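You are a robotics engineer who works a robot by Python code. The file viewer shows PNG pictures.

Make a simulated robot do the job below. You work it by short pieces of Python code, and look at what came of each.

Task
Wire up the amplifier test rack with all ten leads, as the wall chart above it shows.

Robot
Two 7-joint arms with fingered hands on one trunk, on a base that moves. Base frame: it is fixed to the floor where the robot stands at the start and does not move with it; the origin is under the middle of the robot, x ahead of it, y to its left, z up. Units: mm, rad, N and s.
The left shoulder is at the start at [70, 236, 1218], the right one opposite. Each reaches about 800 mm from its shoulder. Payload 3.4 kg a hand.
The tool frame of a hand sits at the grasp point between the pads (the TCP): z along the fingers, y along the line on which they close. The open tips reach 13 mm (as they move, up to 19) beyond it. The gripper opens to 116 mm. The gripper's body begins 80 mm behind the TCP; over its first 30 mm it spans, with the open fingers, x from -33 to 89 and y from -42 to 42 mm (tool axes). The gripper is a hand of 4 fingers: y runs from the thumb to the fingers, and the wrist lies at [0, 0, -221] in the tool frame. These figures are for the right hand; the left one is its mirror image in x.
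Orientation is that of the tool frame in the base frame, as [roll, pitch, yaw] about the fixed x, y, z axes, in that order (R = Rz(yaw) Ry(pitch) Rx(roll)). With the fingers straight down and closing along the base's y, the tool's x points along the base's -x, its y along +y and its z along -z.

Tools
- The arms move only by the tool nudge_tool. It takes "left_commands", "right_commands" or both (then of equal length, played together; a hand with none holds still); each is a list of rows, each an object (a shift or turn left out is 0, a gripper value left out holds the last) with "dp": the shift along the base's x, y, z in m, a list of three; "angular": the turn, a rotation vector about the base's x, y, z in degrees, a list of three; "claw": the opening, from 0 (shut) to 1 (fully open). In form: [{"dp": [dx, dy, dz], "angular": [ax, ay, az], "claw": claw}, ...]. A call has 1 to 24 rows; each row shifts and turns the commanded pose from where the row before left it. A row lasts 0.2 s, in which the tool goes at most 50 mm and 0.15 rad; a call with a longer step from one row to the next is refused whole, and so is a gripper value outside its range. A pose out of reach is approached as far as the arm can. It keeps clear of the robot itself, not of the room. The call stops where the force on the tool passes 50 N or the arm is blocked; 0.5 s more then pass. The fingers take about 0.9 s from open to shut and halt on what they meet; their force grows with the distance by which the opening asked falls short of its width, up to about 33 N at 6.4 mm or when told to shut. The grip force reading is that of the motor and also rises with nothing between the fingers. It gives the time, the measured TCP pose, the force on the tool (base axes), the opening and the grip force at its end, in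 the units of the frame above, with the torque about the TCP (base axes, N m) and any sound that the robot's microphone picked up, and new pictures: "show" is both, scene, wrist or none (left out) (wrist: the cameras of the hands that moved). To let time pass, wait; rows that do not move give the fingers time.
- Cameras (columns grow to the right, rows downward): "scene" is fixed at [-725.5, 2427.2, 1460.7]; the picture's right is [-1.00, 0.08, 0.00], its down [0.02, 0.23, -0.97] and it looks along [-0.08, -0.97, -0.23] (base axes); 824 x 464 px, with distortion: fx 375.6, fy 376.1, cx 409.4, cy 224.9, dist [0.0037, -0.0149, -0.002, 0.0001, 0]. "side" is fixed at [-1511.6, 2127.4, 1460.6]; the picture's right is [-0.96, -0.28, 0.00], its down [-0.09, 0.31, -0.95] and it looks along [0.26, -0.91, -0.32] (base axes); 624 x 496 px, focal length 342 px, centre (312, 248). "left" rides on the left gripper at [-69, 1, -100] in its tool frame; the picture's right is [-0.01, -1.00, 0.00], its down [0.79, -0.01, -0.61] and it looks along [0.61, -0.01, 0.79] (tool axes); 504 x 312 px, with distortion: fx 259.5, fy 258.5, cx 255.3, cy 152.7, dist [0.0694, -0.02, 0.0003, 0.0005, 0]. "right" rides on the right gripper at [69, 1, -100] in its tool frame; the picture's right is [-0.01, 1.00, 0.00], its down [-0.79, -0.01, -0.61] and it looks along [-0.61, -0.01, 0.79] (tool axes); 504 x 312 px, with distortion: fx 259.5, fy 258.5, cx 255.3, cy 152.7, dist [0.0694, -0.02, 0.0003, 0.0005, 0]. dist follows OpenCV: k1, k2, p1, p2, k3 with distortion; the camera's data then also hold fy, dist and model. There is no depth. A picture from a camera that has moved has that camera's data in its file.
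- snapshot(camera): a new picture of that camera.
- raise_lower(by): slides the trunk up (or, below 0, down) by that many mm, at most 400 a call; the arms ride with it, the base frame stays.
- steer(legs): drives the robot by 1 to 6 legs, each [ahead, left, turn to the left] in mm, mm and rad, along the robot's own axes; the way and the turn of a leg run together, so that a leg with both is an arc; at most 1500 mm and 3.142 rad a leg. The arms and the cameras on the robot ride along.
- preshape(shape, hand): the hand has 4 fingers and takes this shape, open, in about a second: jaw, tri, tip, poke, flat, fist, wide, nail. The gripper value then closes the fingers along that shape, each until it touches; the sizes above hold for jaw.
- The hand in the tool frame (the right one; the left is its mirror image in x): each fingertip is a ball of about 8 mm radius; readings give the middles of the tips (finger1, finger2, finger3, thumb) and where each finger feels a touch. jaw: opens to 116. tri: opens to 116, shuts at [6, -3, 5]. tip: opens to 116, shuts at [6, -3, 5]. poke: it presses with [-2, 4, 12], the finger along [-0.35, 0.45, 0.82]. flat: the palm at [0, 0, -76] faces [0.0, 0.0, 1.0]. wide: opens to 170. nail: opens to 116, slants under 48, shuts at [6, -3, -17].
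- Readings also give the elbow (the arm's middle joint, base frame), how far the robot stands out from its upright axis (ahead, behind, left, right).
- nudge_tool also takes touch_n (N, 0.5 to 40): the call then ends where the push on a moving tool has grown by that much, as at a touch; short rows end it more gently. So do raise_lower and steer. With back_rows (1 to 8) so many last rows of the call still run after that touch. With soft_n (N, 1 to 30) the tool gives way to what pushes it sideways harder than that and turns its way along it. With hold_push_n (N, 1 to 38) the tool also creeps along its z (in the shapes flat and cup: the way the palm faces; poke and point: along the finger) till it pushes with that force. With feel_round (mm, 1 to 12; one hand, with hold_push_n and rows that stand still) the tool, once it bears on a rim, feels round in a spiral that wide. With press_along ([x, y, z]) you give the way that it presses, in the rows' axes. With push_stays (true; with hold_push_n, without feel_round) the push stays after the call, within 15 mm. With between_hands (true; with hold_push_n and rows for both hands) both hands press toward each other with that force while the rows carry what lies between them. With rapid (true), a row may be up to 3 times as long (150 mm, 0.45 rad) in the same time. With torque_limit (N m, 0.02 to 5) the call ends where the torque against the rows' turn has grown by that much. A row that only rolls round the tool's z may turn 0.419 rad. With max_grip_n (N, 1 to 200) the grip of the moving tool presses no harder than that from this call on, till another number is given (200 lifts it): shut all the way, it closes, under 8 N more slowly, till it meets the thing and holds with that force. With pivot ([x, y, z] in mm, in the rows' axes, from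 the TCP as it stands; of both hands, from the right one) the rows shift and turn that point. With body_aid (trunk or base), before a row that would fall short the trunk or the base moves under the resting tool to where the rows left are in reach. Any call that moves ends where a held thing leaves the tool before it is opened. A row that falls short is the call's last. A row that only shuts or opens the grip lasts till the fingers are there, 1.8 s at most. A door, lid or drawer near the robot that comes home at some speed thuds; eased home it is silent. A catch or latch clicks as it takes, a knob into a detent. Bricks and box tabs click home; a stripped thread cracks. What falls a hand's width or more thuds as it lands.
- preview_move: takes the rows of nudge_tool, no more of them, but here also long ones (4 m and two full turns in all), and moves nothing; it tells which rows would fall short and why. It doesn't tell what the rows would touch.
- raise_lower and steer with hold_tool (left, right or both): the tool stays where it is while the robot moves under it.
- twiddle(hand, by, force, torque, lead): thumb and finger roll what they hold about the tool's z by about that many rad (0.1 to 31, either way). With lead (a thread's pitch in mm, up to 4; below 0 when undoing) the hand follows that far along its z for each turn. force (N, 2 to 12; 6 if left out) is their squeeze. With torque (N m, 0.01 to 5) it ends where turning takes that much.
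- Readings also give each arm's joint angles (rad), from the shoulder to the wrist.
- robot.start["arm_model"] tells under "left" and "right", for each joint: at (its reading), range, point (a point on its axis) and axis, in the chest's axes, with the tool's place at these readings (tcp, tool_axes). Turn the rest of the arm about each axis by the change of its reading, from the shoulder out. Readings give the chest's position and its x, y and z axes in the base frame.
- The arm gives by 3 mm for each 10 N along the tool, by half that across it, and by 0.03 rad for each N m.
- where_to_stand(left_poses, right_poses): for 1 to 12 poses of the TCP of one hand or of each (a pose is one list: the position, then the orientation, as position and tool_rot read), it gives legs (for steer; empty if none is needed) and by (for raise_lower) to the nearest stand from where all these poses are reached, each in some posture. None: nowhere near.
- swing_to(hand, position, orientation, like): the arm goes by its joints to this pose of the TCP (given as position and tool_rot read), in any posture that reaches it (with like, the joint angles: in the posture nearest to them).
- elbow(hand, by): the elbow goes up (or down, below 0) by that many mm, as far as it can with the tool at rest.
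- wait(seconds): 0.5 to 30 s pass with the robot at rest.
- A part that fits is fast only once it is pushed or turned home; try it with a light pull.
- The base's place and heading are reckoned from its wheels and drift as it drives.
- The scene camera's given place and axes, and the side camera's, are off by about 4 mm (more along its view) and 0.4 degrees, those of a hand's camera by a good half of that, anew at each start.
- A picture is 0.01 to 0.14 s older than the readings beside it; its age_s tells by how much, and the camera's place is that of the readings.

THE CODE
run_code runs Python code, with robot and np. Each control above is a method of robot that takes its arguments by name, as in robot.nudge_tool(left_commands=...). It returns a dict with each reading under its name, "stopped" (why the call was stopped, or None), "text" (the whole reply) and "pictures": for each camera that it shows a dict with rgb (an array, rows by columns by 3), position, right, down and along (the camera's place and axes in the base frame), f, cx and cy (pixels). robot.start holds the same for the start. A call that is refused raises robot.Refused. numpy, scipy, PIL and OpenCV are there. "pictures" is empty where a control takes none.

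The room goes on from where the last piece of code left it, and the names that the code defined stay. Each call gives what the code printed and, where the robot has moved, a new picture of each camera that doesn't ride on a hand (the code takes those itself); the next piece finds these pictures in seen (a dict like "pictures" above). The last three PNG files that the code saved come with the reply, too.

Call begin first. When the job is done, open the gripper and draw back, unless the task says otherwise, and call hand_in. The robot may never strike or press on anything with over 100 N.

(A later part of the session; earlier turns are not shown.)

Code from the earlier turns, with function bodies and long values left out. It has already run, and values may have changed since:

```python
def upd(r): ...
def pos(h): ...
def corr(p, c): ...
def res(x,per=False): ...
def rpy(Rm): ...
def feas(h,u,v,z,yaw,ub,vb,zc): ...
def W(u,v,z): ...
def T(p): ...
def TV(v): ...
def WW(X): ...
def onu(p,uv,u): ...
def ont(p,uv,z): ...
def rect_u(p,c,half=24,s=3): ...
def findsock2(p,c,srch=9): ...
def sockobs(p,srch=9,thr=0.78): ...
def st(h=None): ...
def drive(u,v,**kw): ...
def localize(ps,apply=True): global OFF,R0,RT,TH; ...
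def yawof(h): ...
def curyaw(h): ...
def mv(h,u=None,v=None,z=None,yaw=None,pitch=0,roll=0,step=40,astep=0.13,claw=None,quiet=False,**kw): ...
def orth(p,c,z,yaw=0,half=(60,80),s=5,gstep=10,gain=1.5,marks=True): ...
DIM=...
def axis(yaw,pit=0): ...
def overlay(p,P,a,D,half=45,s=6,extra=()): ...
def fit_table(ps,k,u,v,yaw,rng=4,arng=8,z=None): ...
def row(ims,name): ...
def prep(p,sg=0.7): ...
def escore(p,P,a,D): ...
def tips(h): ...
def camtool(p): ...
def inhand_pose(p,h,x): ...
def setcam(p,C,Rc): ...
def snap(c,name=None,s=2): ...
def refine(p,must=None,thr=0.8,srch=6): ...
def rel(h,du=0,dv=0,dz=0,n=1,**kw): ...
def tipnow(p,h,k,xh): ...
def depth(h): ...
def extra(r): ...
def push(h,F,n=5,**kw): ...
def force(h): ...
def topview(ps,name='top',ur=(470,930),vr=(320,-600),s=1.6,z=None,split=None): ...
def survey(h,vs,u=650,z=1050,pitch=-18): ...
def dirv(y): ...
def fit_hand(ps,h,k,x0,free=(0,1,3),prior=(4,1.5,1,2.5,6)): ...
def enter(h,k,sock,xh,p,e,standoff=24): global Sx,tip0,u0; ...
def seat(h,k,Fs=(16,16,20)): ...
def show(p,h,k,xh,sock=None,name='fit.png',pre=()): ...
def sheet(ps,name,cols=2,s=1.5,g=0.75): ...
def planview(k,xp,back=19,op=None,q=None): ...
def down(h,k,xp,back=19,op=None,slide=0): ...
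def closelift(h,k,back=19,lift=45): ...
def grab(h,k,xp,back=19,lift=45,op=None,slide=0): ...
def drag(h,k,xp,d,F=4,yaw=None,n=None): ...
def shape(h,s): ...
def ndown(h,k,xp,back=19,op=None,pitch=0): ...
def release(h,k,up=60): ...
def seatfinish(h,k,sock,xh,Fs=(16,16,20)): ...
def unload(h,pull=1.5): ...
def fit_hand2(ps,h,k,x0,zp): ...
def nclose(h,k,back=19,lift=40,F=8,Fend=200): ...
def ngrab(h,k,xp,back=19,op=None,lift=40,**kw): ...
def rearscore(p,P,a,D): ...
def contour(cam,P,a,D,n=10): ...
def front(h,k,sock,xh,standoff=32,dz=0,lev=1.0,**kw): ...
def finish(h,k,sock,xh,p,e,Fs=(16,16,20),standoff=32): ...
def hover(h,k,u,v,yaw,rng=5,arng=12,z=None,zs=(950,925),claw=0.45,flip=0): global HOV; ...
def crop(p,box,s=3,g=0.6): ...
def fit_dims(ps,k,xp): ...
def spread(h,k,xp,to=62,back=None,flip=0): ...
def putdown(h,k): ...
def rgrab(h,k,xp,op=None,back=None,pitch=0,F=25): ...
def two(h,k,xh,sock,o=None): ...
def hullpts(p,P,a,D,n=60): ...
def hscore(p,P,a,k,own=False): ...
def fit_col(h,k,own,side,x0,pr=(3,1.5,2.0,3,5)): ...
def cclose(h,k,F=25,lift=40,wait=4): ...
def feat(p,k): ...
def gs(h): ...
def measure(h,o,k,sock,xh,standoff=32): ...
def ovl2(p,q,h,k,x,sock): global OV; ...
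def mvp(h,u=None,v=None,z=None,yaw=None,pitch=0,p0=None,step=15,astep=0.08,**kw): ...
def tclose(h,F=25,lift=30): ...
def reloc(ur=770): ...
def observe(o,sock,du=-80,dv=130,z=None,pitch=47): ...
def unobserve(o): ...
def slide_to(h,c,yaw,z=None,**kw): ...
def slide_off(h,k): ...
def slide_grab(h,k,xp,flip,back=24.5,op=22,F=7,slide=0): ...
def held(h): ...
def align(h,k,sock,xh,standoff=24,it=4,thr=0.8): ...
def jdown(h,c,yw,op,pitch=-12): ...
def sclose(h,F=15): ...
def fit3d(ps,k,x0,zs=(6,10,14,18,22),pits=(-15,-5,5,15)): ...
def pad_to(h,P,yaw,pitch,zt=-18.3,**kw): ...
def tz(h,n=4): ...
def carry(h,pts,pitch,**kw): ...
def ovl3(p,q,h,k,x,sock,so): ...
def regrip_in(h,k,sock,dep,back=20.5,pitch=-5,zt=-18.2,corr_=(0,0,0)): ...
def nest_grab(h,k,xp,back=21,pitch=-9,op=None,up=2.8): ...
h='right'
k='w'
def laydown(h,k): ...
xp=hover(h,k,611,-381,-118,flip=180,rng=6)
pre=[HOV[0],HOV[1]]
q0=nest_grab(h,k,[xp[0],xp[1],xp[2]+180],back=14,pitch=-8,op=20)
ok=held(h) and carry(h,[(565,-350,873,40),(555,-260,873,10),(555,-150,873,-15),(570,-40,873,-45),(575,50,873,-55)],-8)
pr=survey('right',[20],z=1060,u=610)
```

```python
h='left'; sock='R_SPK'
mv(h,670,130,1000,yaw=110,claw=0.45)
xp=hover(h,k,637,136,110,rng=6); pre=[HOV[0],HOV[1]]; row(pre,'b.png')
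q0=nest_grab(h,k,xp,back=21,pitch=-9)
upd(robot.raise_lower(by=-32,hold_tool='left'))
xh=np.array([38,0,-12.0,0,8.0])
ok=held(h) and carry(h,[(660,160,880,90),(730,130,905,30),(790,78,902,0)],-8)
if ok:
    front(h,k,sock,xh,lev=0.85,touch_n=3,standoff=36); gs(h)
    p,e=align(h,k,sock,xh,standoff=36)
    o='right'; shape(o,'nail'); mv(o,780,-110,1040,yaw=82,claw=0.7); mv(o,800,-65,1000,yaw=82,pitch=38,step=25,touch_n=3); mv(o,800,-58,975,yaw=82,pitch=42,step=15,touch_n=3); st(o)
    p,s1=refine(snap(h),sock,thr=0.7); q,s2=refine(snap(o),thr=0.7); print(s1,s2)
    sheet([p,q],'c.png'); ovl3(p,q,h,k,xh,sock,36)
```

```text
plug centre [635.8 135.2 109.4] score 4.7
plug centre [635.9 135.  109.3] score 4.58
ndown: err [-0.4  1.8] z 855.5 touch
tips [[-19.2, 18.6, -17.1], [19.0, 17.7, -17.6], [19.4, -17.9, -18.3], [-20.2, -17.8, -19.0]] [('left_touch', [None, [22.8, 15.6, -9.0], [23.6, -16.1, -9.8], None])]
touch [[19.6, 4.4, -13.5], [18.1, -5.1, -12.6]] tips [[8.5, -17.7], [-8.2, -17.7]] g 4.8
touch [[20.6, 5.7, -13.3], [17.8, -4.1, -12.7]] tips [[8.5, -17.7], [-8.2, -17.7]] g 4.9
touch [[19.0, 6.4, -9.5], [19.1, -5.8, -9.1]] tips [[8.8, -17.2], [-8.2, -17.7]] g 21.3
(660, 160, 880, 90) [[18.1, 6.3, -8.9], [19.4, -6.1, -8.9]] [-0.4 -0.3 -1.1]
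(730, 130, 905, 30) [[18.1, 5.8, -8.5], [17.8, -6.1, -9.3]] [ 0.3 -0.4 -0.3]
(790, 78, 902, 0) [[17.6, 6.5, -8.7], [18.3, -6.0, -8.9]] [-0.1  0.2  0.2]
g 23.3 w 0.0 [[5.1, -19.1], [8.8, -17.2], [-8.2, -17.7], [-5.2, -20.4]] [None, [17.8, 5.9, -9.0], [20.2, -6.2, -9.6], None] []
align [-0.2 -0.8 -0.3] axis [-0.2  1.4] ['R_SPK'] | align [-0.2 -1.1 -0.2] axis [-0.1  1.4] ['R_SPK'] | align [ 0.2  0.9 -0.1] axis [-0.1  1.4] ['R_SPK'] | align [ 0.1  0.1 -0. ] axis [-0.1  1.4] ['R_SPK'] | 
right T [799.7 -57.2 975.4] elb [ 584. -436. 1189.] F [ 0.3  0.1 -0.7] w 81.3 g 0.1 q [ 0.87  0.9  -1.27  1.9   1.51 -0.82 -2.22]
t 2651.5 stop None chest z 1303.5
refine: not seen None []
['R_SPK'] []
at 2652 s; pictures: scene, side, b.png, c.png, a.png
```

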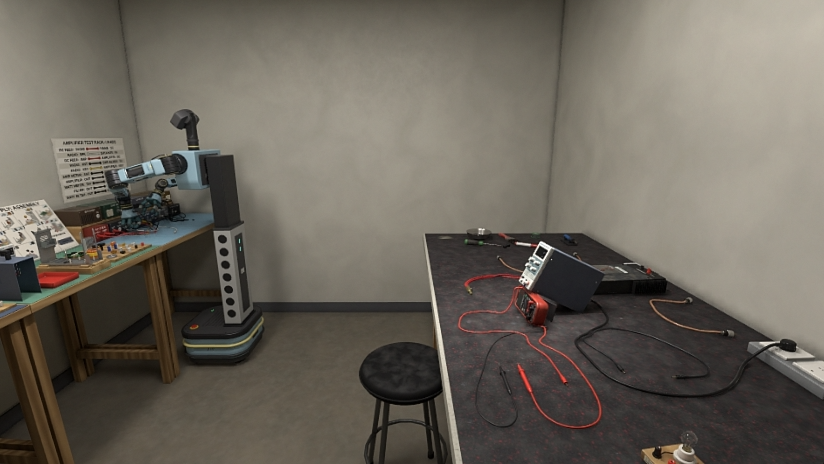

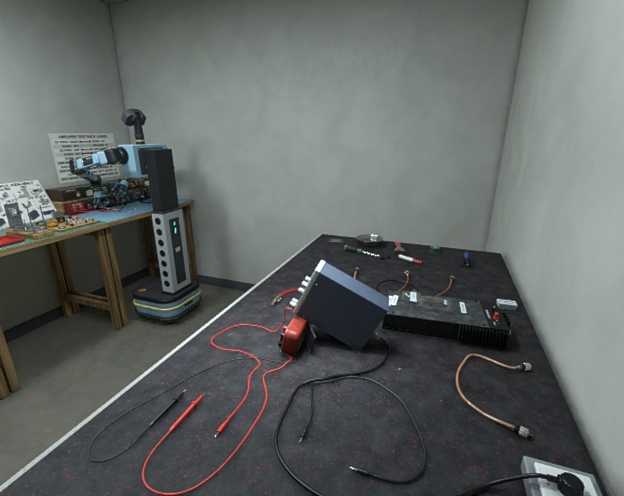

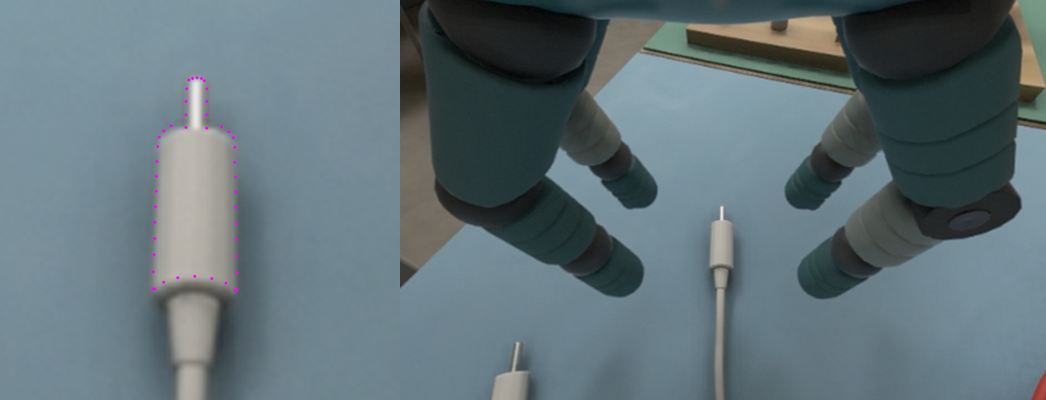

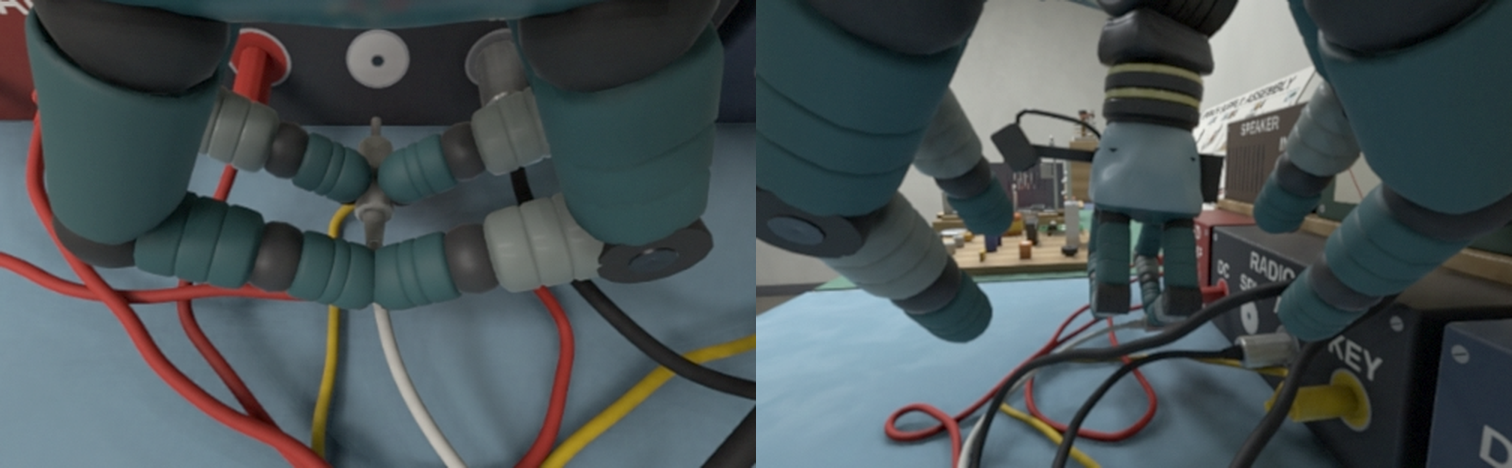

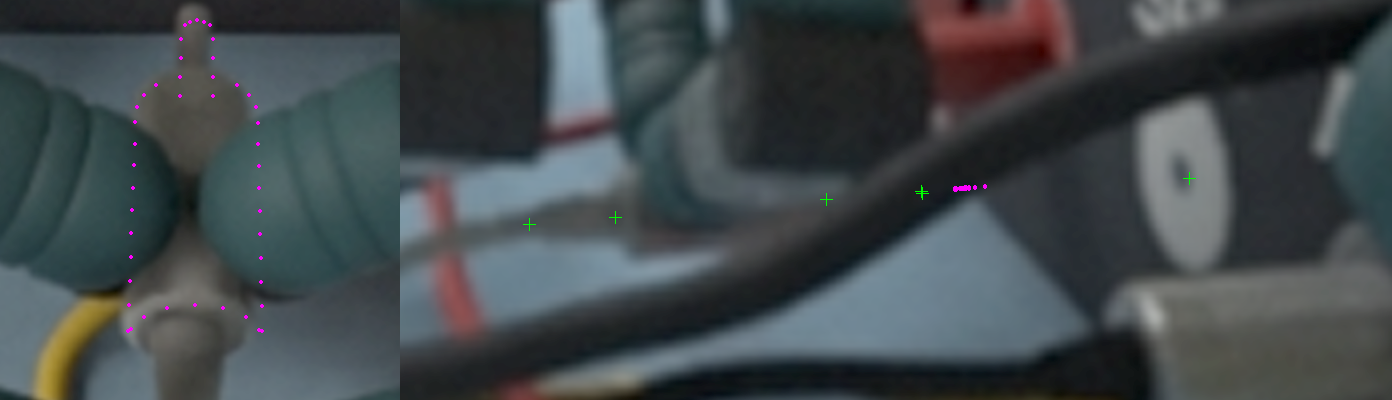

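```python
xh=np.array([40.5,-0.45,-12.3,1.2,9.])
p,_=refine(snap(h),sock,thr=0.7); q=snap(o)
ovl3(p,q,h,k,xh,sock,36)
from PIL import Image
Image.fromarray(np.hstack([p['rgb'],q['rgb']])).resize((2016,624),Image.LANCZOS).save('b.png')
st(h); st(o)
```

```text
left T [815.6  74.7 889.8] elb [ 683.  304. 1232.] F [-0.5 -0.1  0.7] w 0.0 g 23.0 q [ 1.33  0.37 -1.85  1.39  1.51 -1.23 -0.53]
t 2651.5 stop None chest z 1303.5
right T [799.7 -57.2 975.4] elb [ 584. -436. 1189.] F [ 0.3  0.1 -0.7] w 81.3 g 0.1 q [ 0.87  0.9  -1.27  1.9   1.51 -0.82 -2.22]
t 2651.5 stop None chest z 1303.5
at 2652 s; pictures: a.png
```

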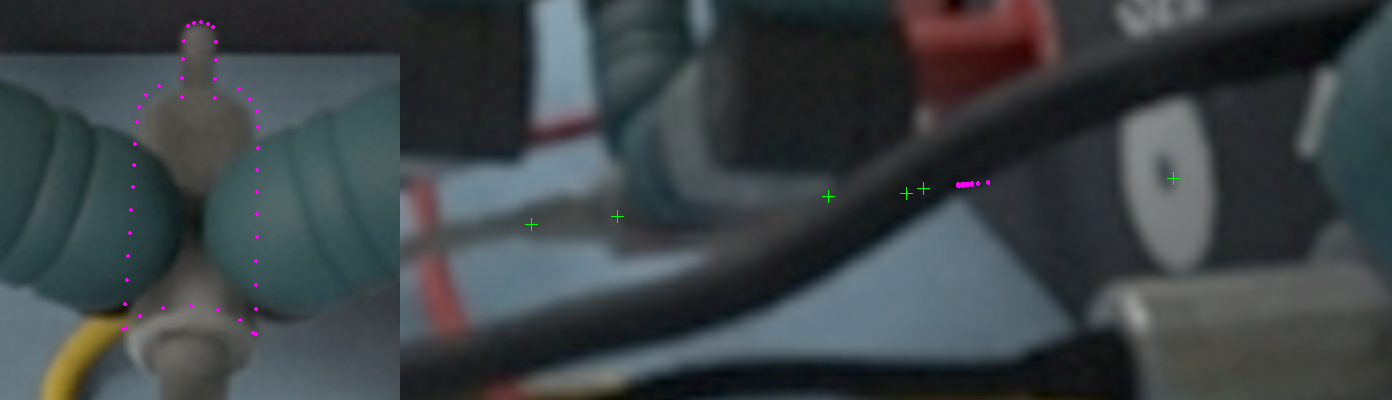

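```python
row([crop(p,(0,0,504,312),1.5),crop(q,(0,0,504,312),1.5)],'a.png')
print(T(q['position']))
```

```text
[ 781.317 -169.223 1001.378]
at 2652 s; pictures: a.png
```

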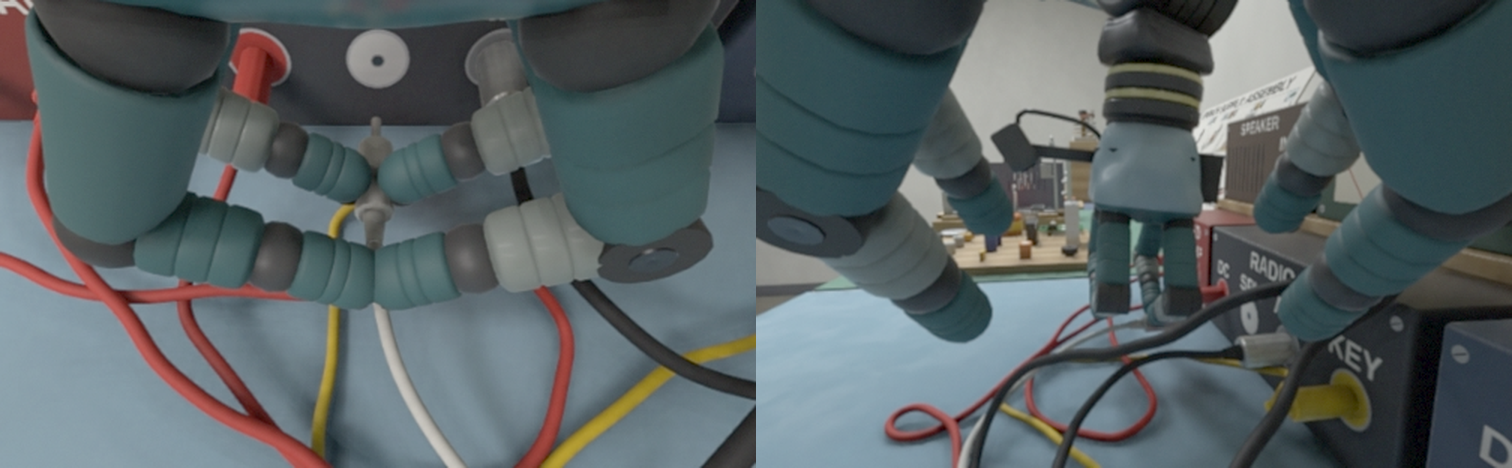

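```python
mv(o,800,-52,998,yaw=82,pitch=40,step=15,touch_n=3)
front(h,k,sock,xh,lev=0.85,touch_n=3,standoff=34)
p,e=align(h,k,sock,xh,standoff=34)
p,_=refine(snap(h),sock,thr=0.7); q=snap(o)
ovl3(p,q,h,k,xh,sock,34)
row([crop(p,(0,0,504,312),1.5),crop(q,(0,0,504,312),1.5)],'c.png')
```

```text
align [-0.4  0.   0.2] axis [0.2 1.3] ['R_SPK'] | align [-0.2 -0.   0.1] axis [0.2 1.3] ['R_SPK'] |
at 2654 s; pictures: scene, side, a.png, c.png
```

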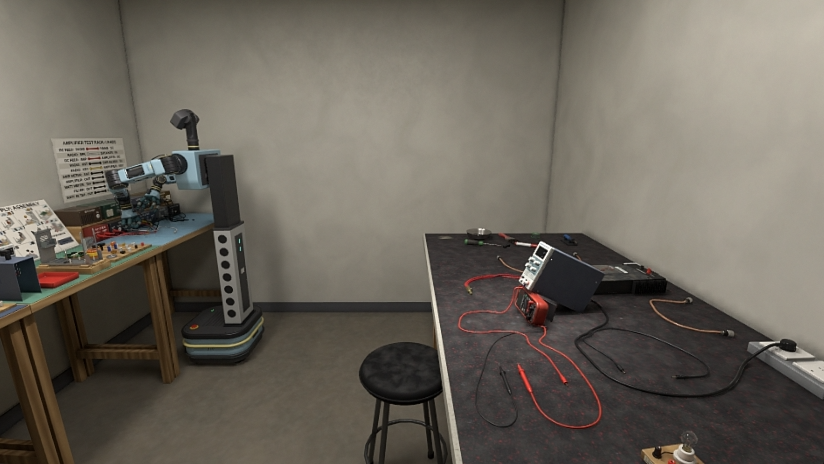

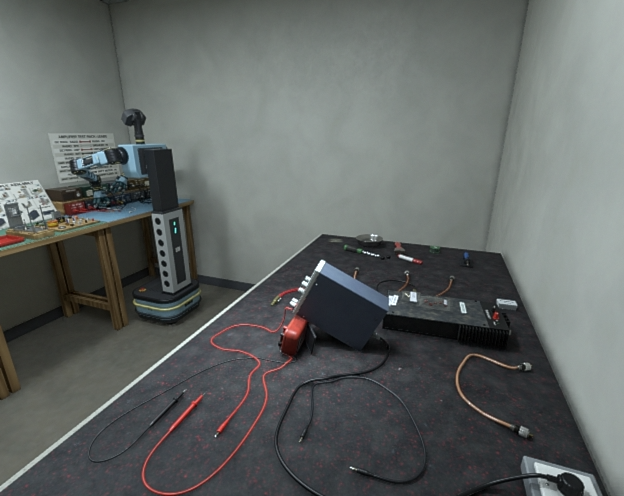

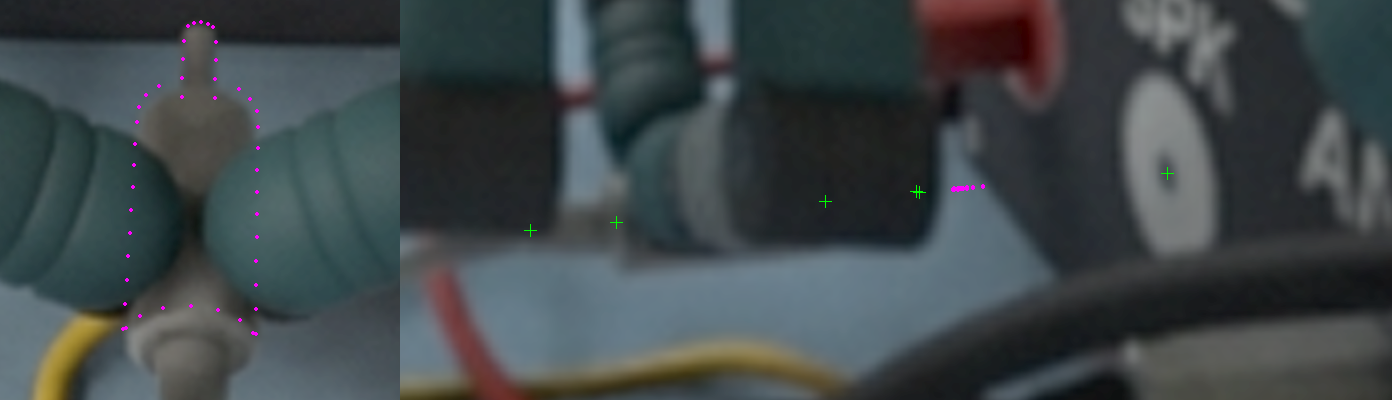

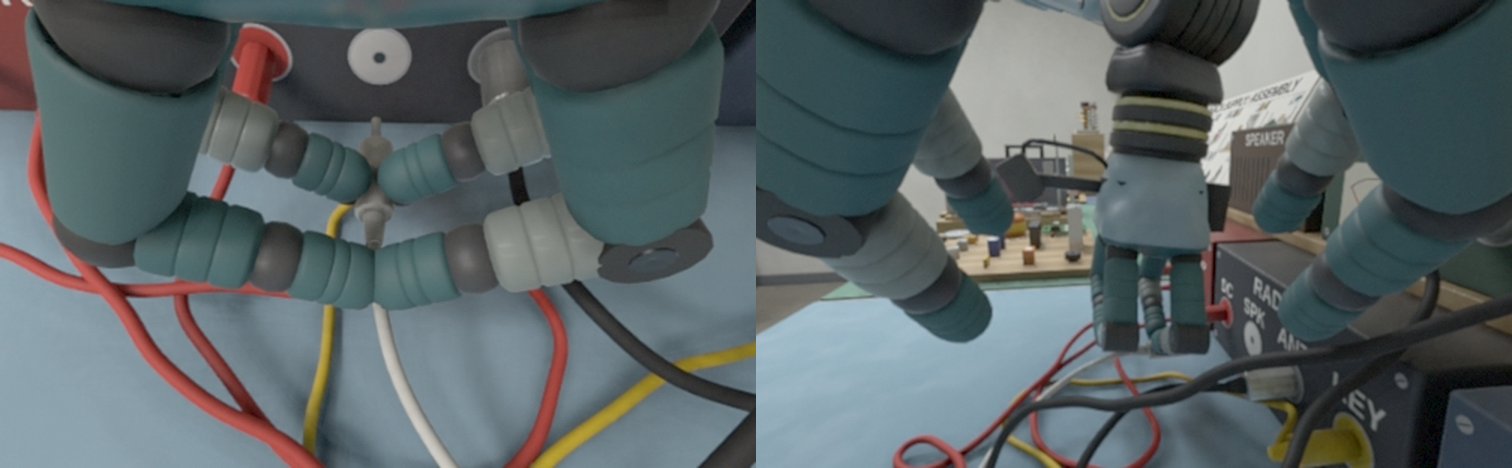

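```python
mv(o,768,-57,995,yaw=74,pitch=42,step=15,touch_n=3)
mv(o,768,-57,975,yaw=74,pitch=42,step=15,touch_n=3); st(o)
p,_=refine(snap(h),sock,thr=0.7); q=snap(o)
ovl3(p,q,h,k,xh,sock,34)
row([crop(p,(0,0,504,312),1.5),crop(q,(0,0,504,312),1.5)],'c.png')
```

```text
right T [769.  -54.9 974.3] elb [ 563. -452. 1192.] F [ 0.9 -0.2 -0.7] w 81.3 g 0.1 q [ 0.84  0.99 -1.32  2.09  1.24 -0.73 -1.87]
t 2657.1 stop None chest z 1303.9
at 2657 s; pictures: scene, side, a.png, c.png
```

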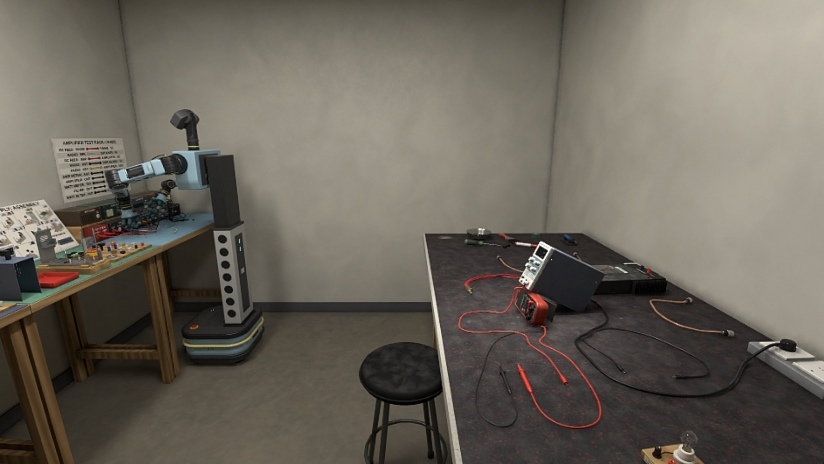

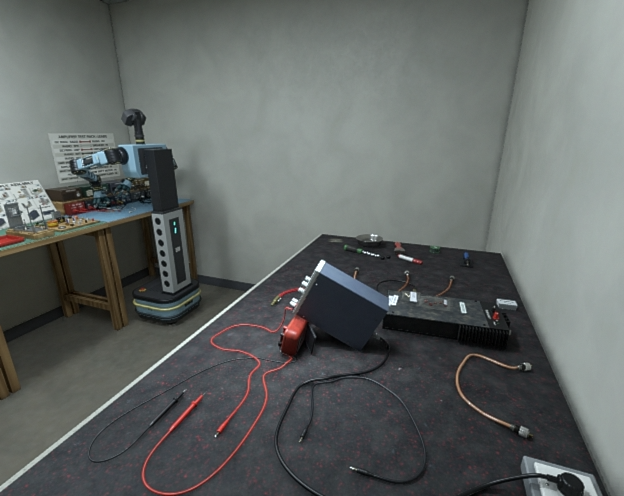

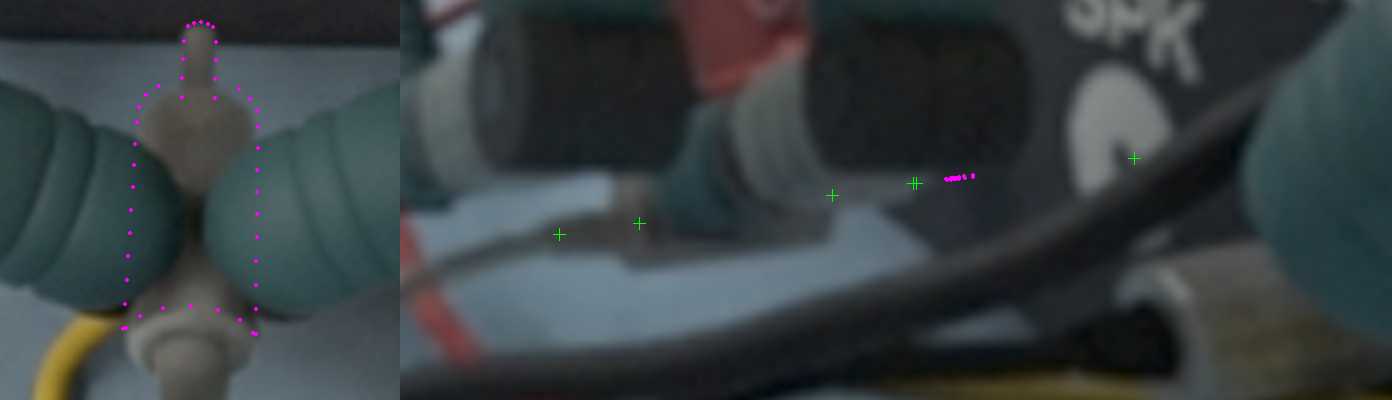

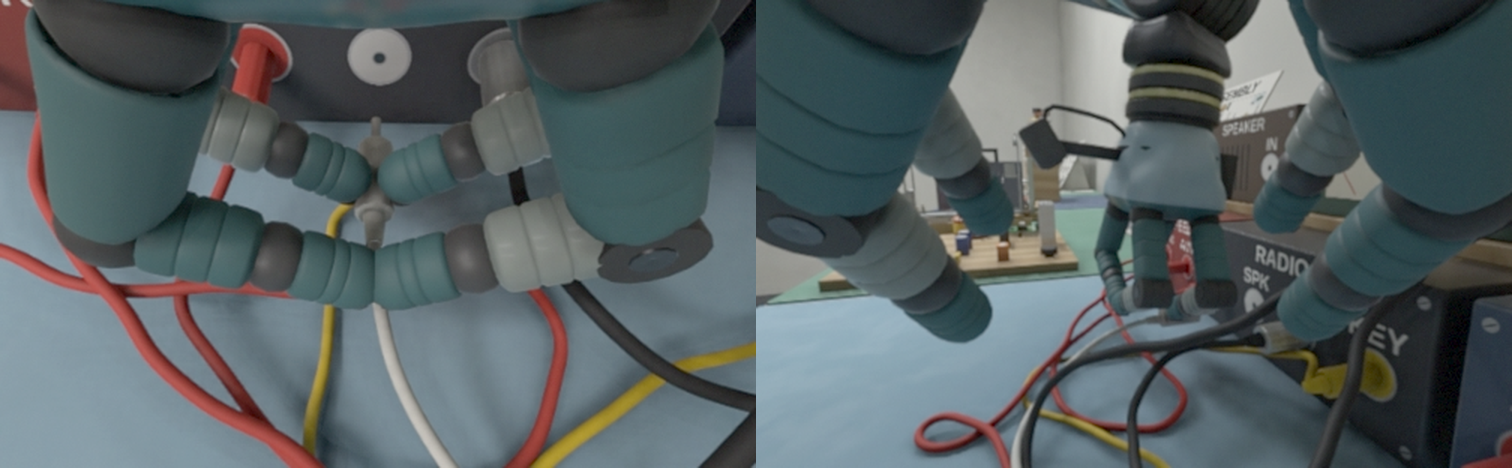

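```python
xh=np.array([40.7,-0.5,-12.1,1.0,8.5])
p,e=align(h,k,sock,xh,standoff=34)
d=enter(h,k,sock,xh,p,e,34)
print(force(h)); tz(h,1)
p2=snap(h); q=snap(o)
row([crop(p2,(152,30,352,200),3.5),crop(q,(200,130,400,290),3.5)],'a.png')
```

```text
align [-0.7 -0.1  0.5] axis [0.4 0.8] ['R_SPK'] | align [ 0.5 -0.4  0. ] axis [0.3 0.8] ['R_SPK'] | 
first touch depth 7.5 True []
[2.776 0.033 1.11 ]
touch [[18.9, 6.0, -9.4], [18.5, -6.0, -9.4]] tips [[8.8, -17.2], [-8.2, -17.7]] g 23.4
at 2663 s; pictures: scene, side, a.png
```

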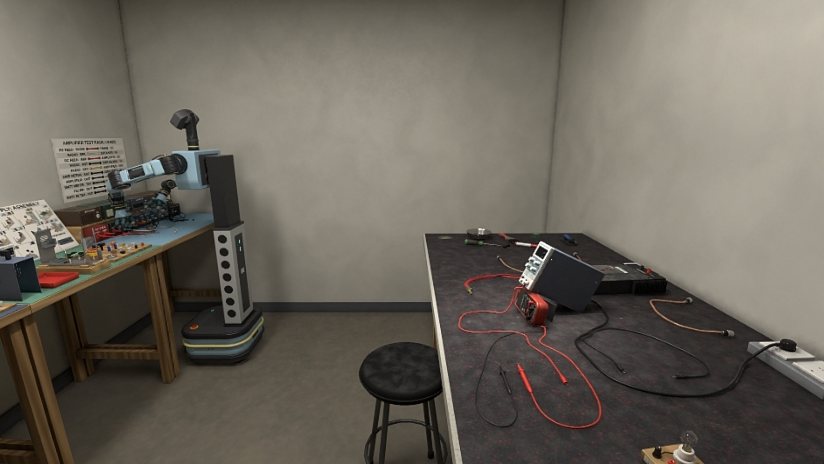

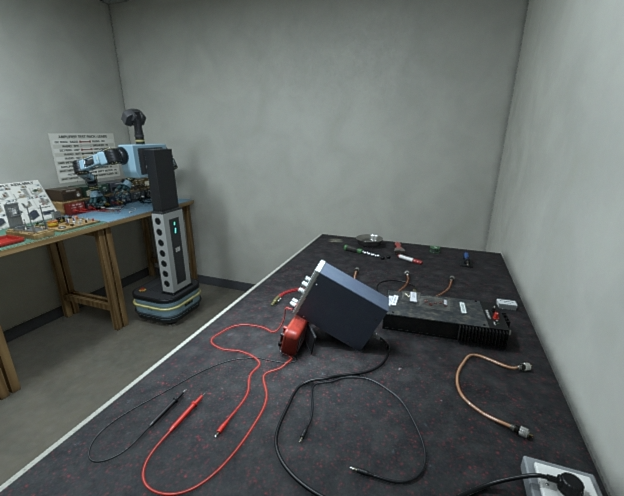

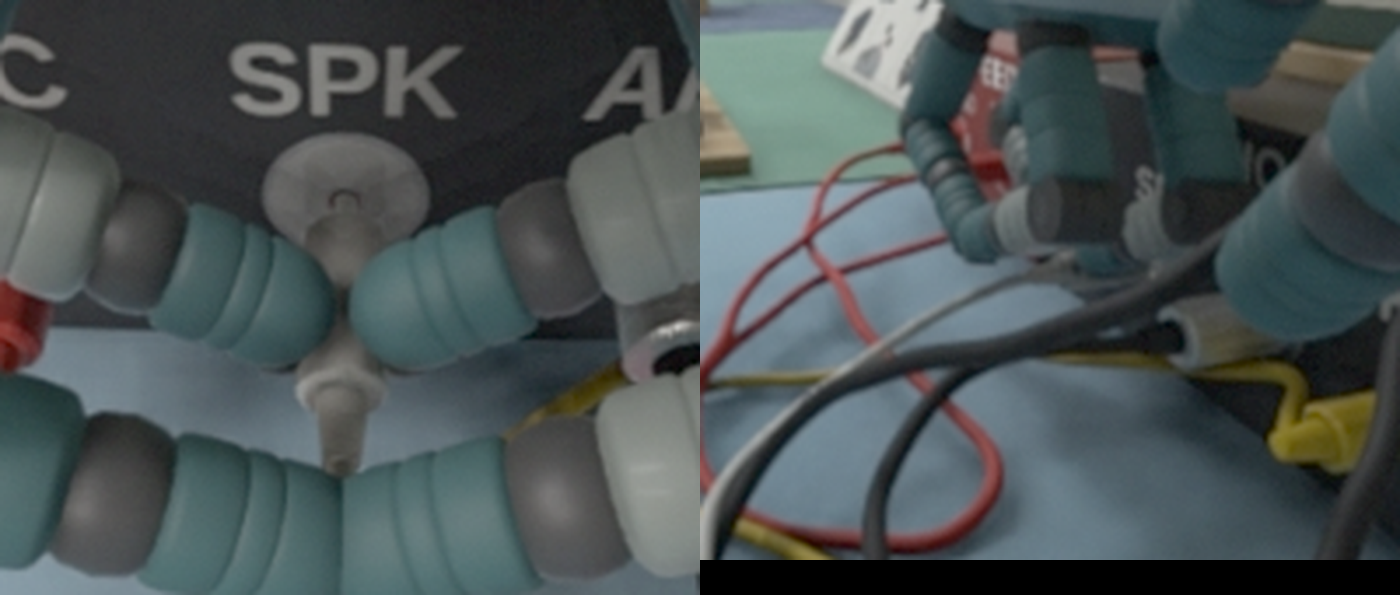

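```python
for F,n in [(6.5,6),(8.5,4),(10,4)]:
    r=push(h,F,n=n); tz(h,1)
    if 'snap' in str(extra(r)): break
p2=snap(h); q=snap(o)
row([crop(p2,(152,30,352,200),3.5),crop(q,(200,130,400,290),3.5)],'a.png')
```

```text
push 6.5 depth 7.8 F [-3.3 -0.7  0.4] T [855.9  72.2 890.2] []
touch [[18.9, 6.2, -9.7], [18.0, -6.0, -9.0]] tips [[8.8, -17.2], [-8.2, -17.7]] g 23.3
push 8.5 depth 9.7 F [-7.5 -0.6  0.5] T [857.8  72.  891.1] []
touch [[18.4, 6.1, -9.2], [18.5, -6.7, -9.3]] tips [[8.8, -17.2], [-8.2, -17.7]] g 22.9
push 10 depth 10.0 F [-8.2 -0.7  0.4] T [858.1  72.  890.8] []
touch [[19.4, 6.3, -9.3], [18.4, -6.7, -9.4]] tips [[8.8, -17.2], [-8.2, -17.7]] g 22.5
at 2668 s; pictures: scene, side, a.png
```

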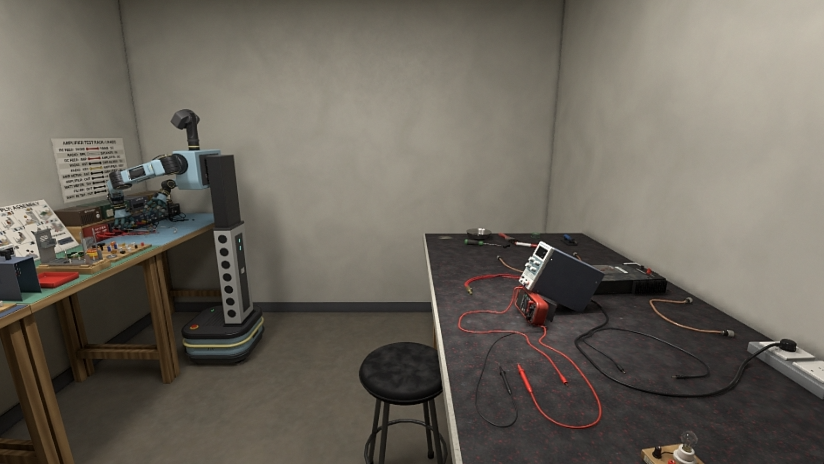

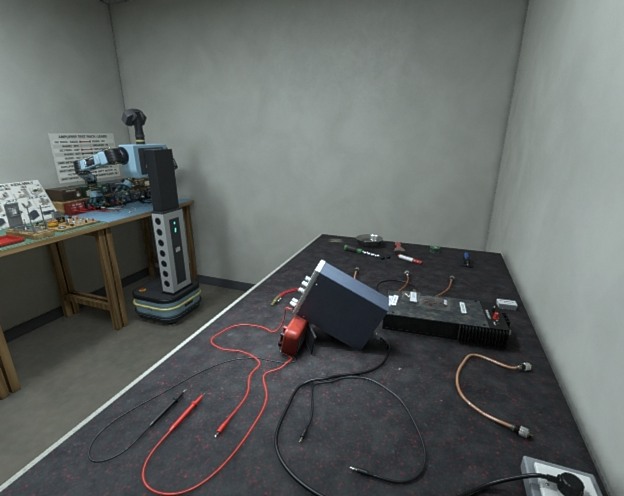

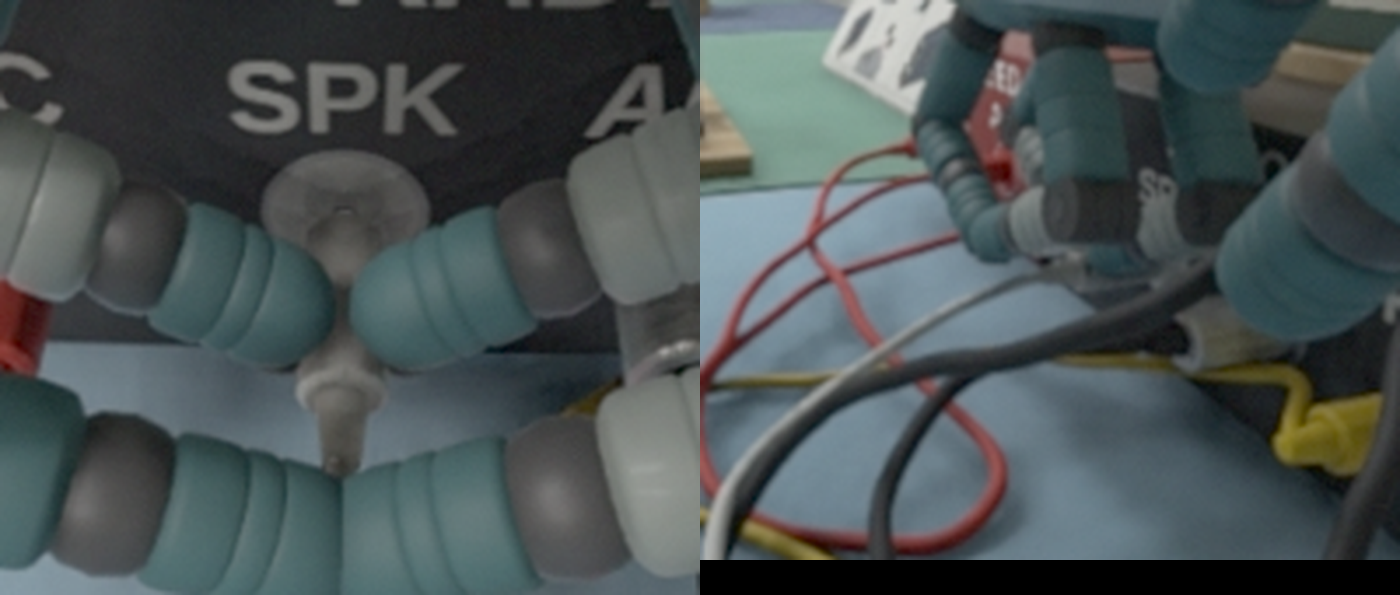

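```python
for F,n in [(11.5,5),(13,5),(14.5,5)]:
    r=push(h,F,n=n); tz(h,1)
    if 'snap' in str(extra(r)) or depth(h)>14: break
p2=snap(h); q=snap(o)
row([crop(p2,(152,30,352,200),3.5),crop(q,(200,130,400,290),3.5)],'a.png')
```

```text
push 11.5 depth 9.0 F [-10.3  -0.3   1.1] T [857.1  72.6 890. ] []
touch [[19.0, 5.4, -8.8], [19.5, -5.8, -8.7]] tips [[8.8, -17.2], [-8.2, -17.7]] g 23.3
push 13 depth 12.3 F [-9.8 -0.1  0.6] T [860.4  72.6 890.9] []
touch [[20.5, 5.6, -10.2], [19.6, -5.0, -10.0]] tips [[8.0, -18.1], [-7.9, -17.4]] g 22.8
push 14.5 depth 17.0 F [-7.7  0.9  1.6] T [865.1  74.  889.8] []
touch [[19.9, 4.5, -10.4], [20.3, -5.5, -9.8]] tips [[8.0, -18.1], [-7.9, -17.4]] g 23.4
at 2673 s; pictures: scene, side, a.png
```

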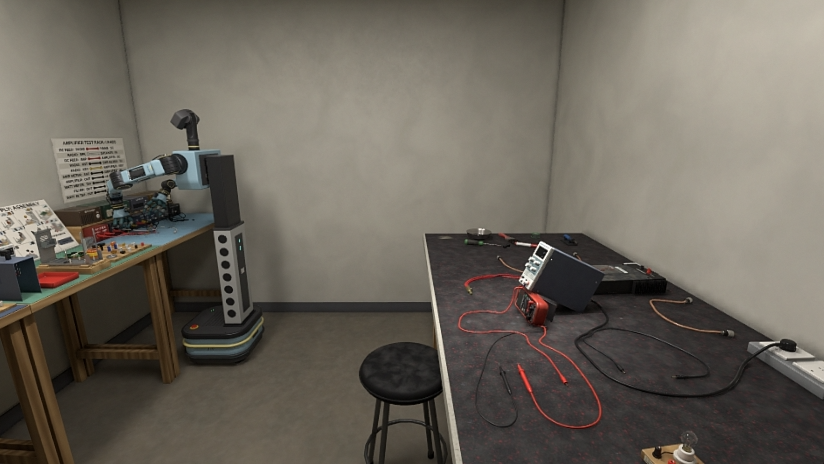

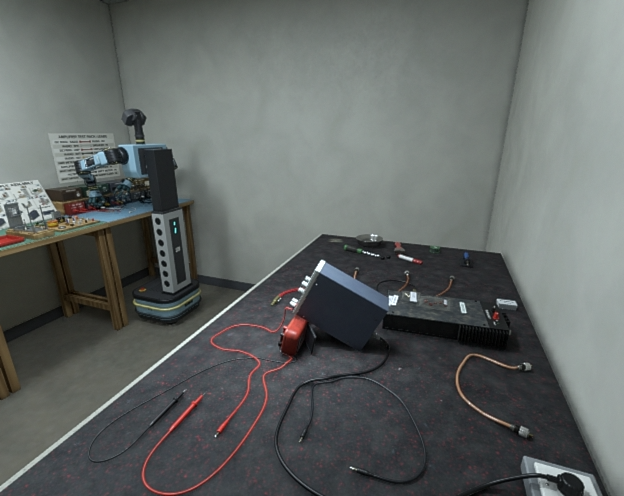

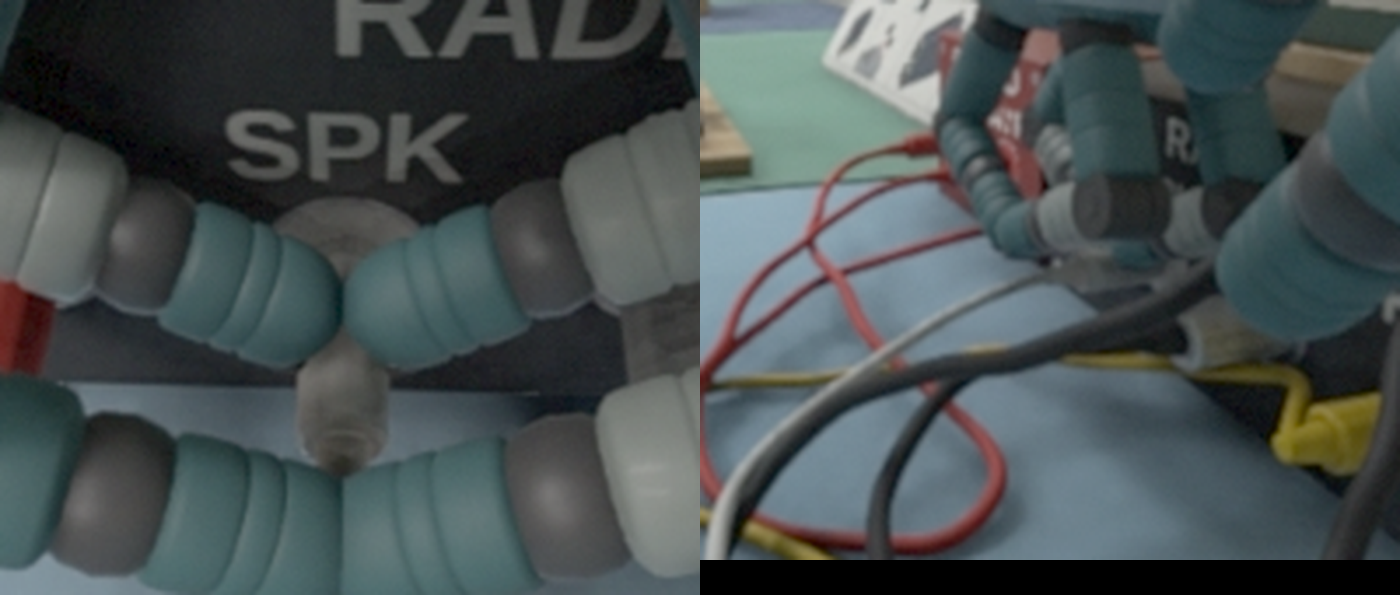

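```python
regrip_in(h,k,sock,9.5,zt=-19.3,corr_=(0,-0.8,0)); st(h)
p2=snap(h); q=snap(o)
row([crop(p2,(132,30,372,200),3.3),crop(q,(200,130,400,290),3.5)],'a.png')
```

```text
free [-0.7 -0.4  0.1]
pad err [0.6 0.6 1.5]
[0.2 0.1 0.2]
left T [857.8  72.5 878.2] elb [ 685.  278. 1221.] F [0.9 0.6 0.8] w 20.0 g 0.0 q [ 1.28  0.26 -1.81  1.14  1.52 -1.23 -0.68]
t 2679.5 stop None chest z 1303.6
at 2680 s; pictures: scene, side, a.png
```

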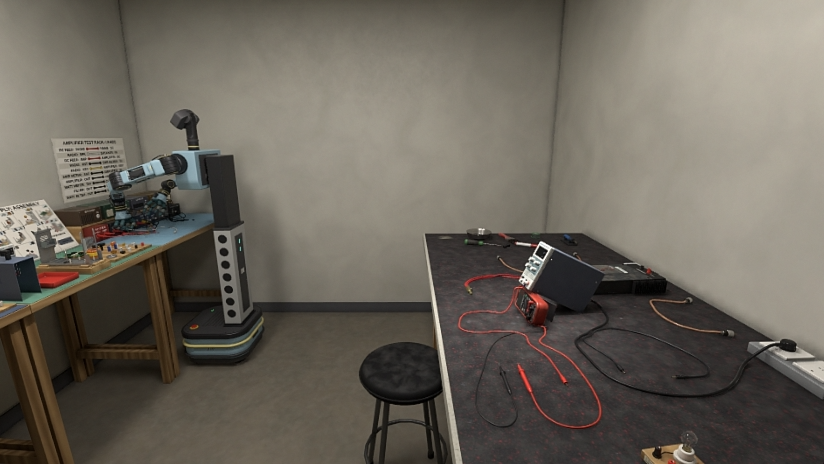

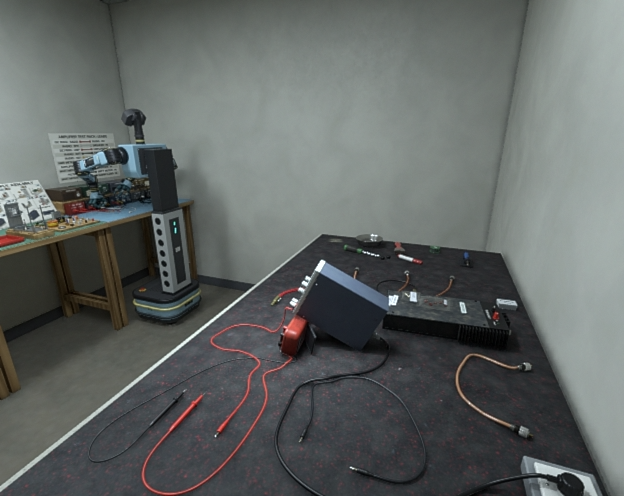

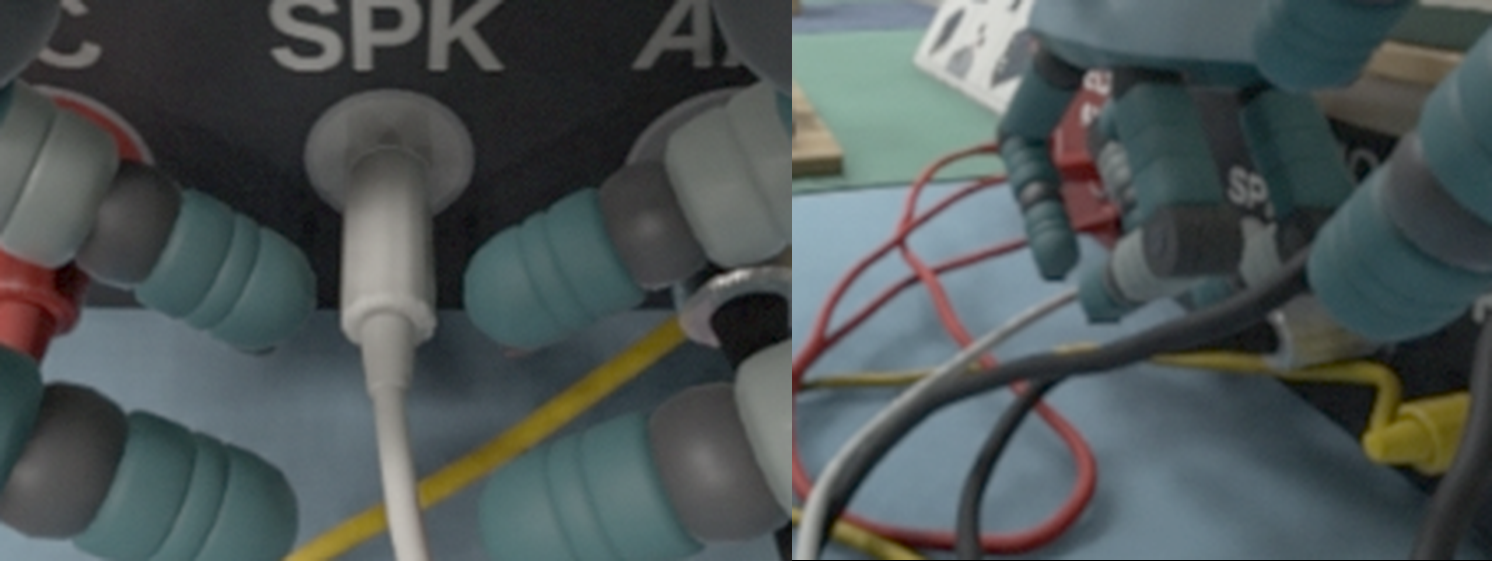

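```python
rel(h,dz=0.8,touch_n=3)
upd(robot.nudge_tool(left_commands=[{'claw':0}]+[{'dp':[0,0,0]}]*2,max_grip_n=200)); tz(h,1); print(force(h))
r=push(h,16,n=10); tz(h,1)
p2=snap(h); q=snap(o)
row([crop(p2,(132,30,372,200),3.3),crop(q,(200,130,400,290),3.5)],'a.png')
```

```text
touch [[17.6, 5.9, -18.9], [18.8, -5.9, -19.2]] tips [[10.2, -18.3], [-10.3, -19.1]] g 33.3
[2.605 0.291 0.37 ]
push 16 depth 15.3 F [-11.8   1.2   0.1] T [863.4  72.6 879.6] ['heard: snap']
touch [[18.0, 5.7, -18.9], [19.4, -6.0, -19.0]] tips [[10.2, -18.3], [-10.3, -19.1]] g 33.1
at 2686 s; pictures: scene, side, a.png
```

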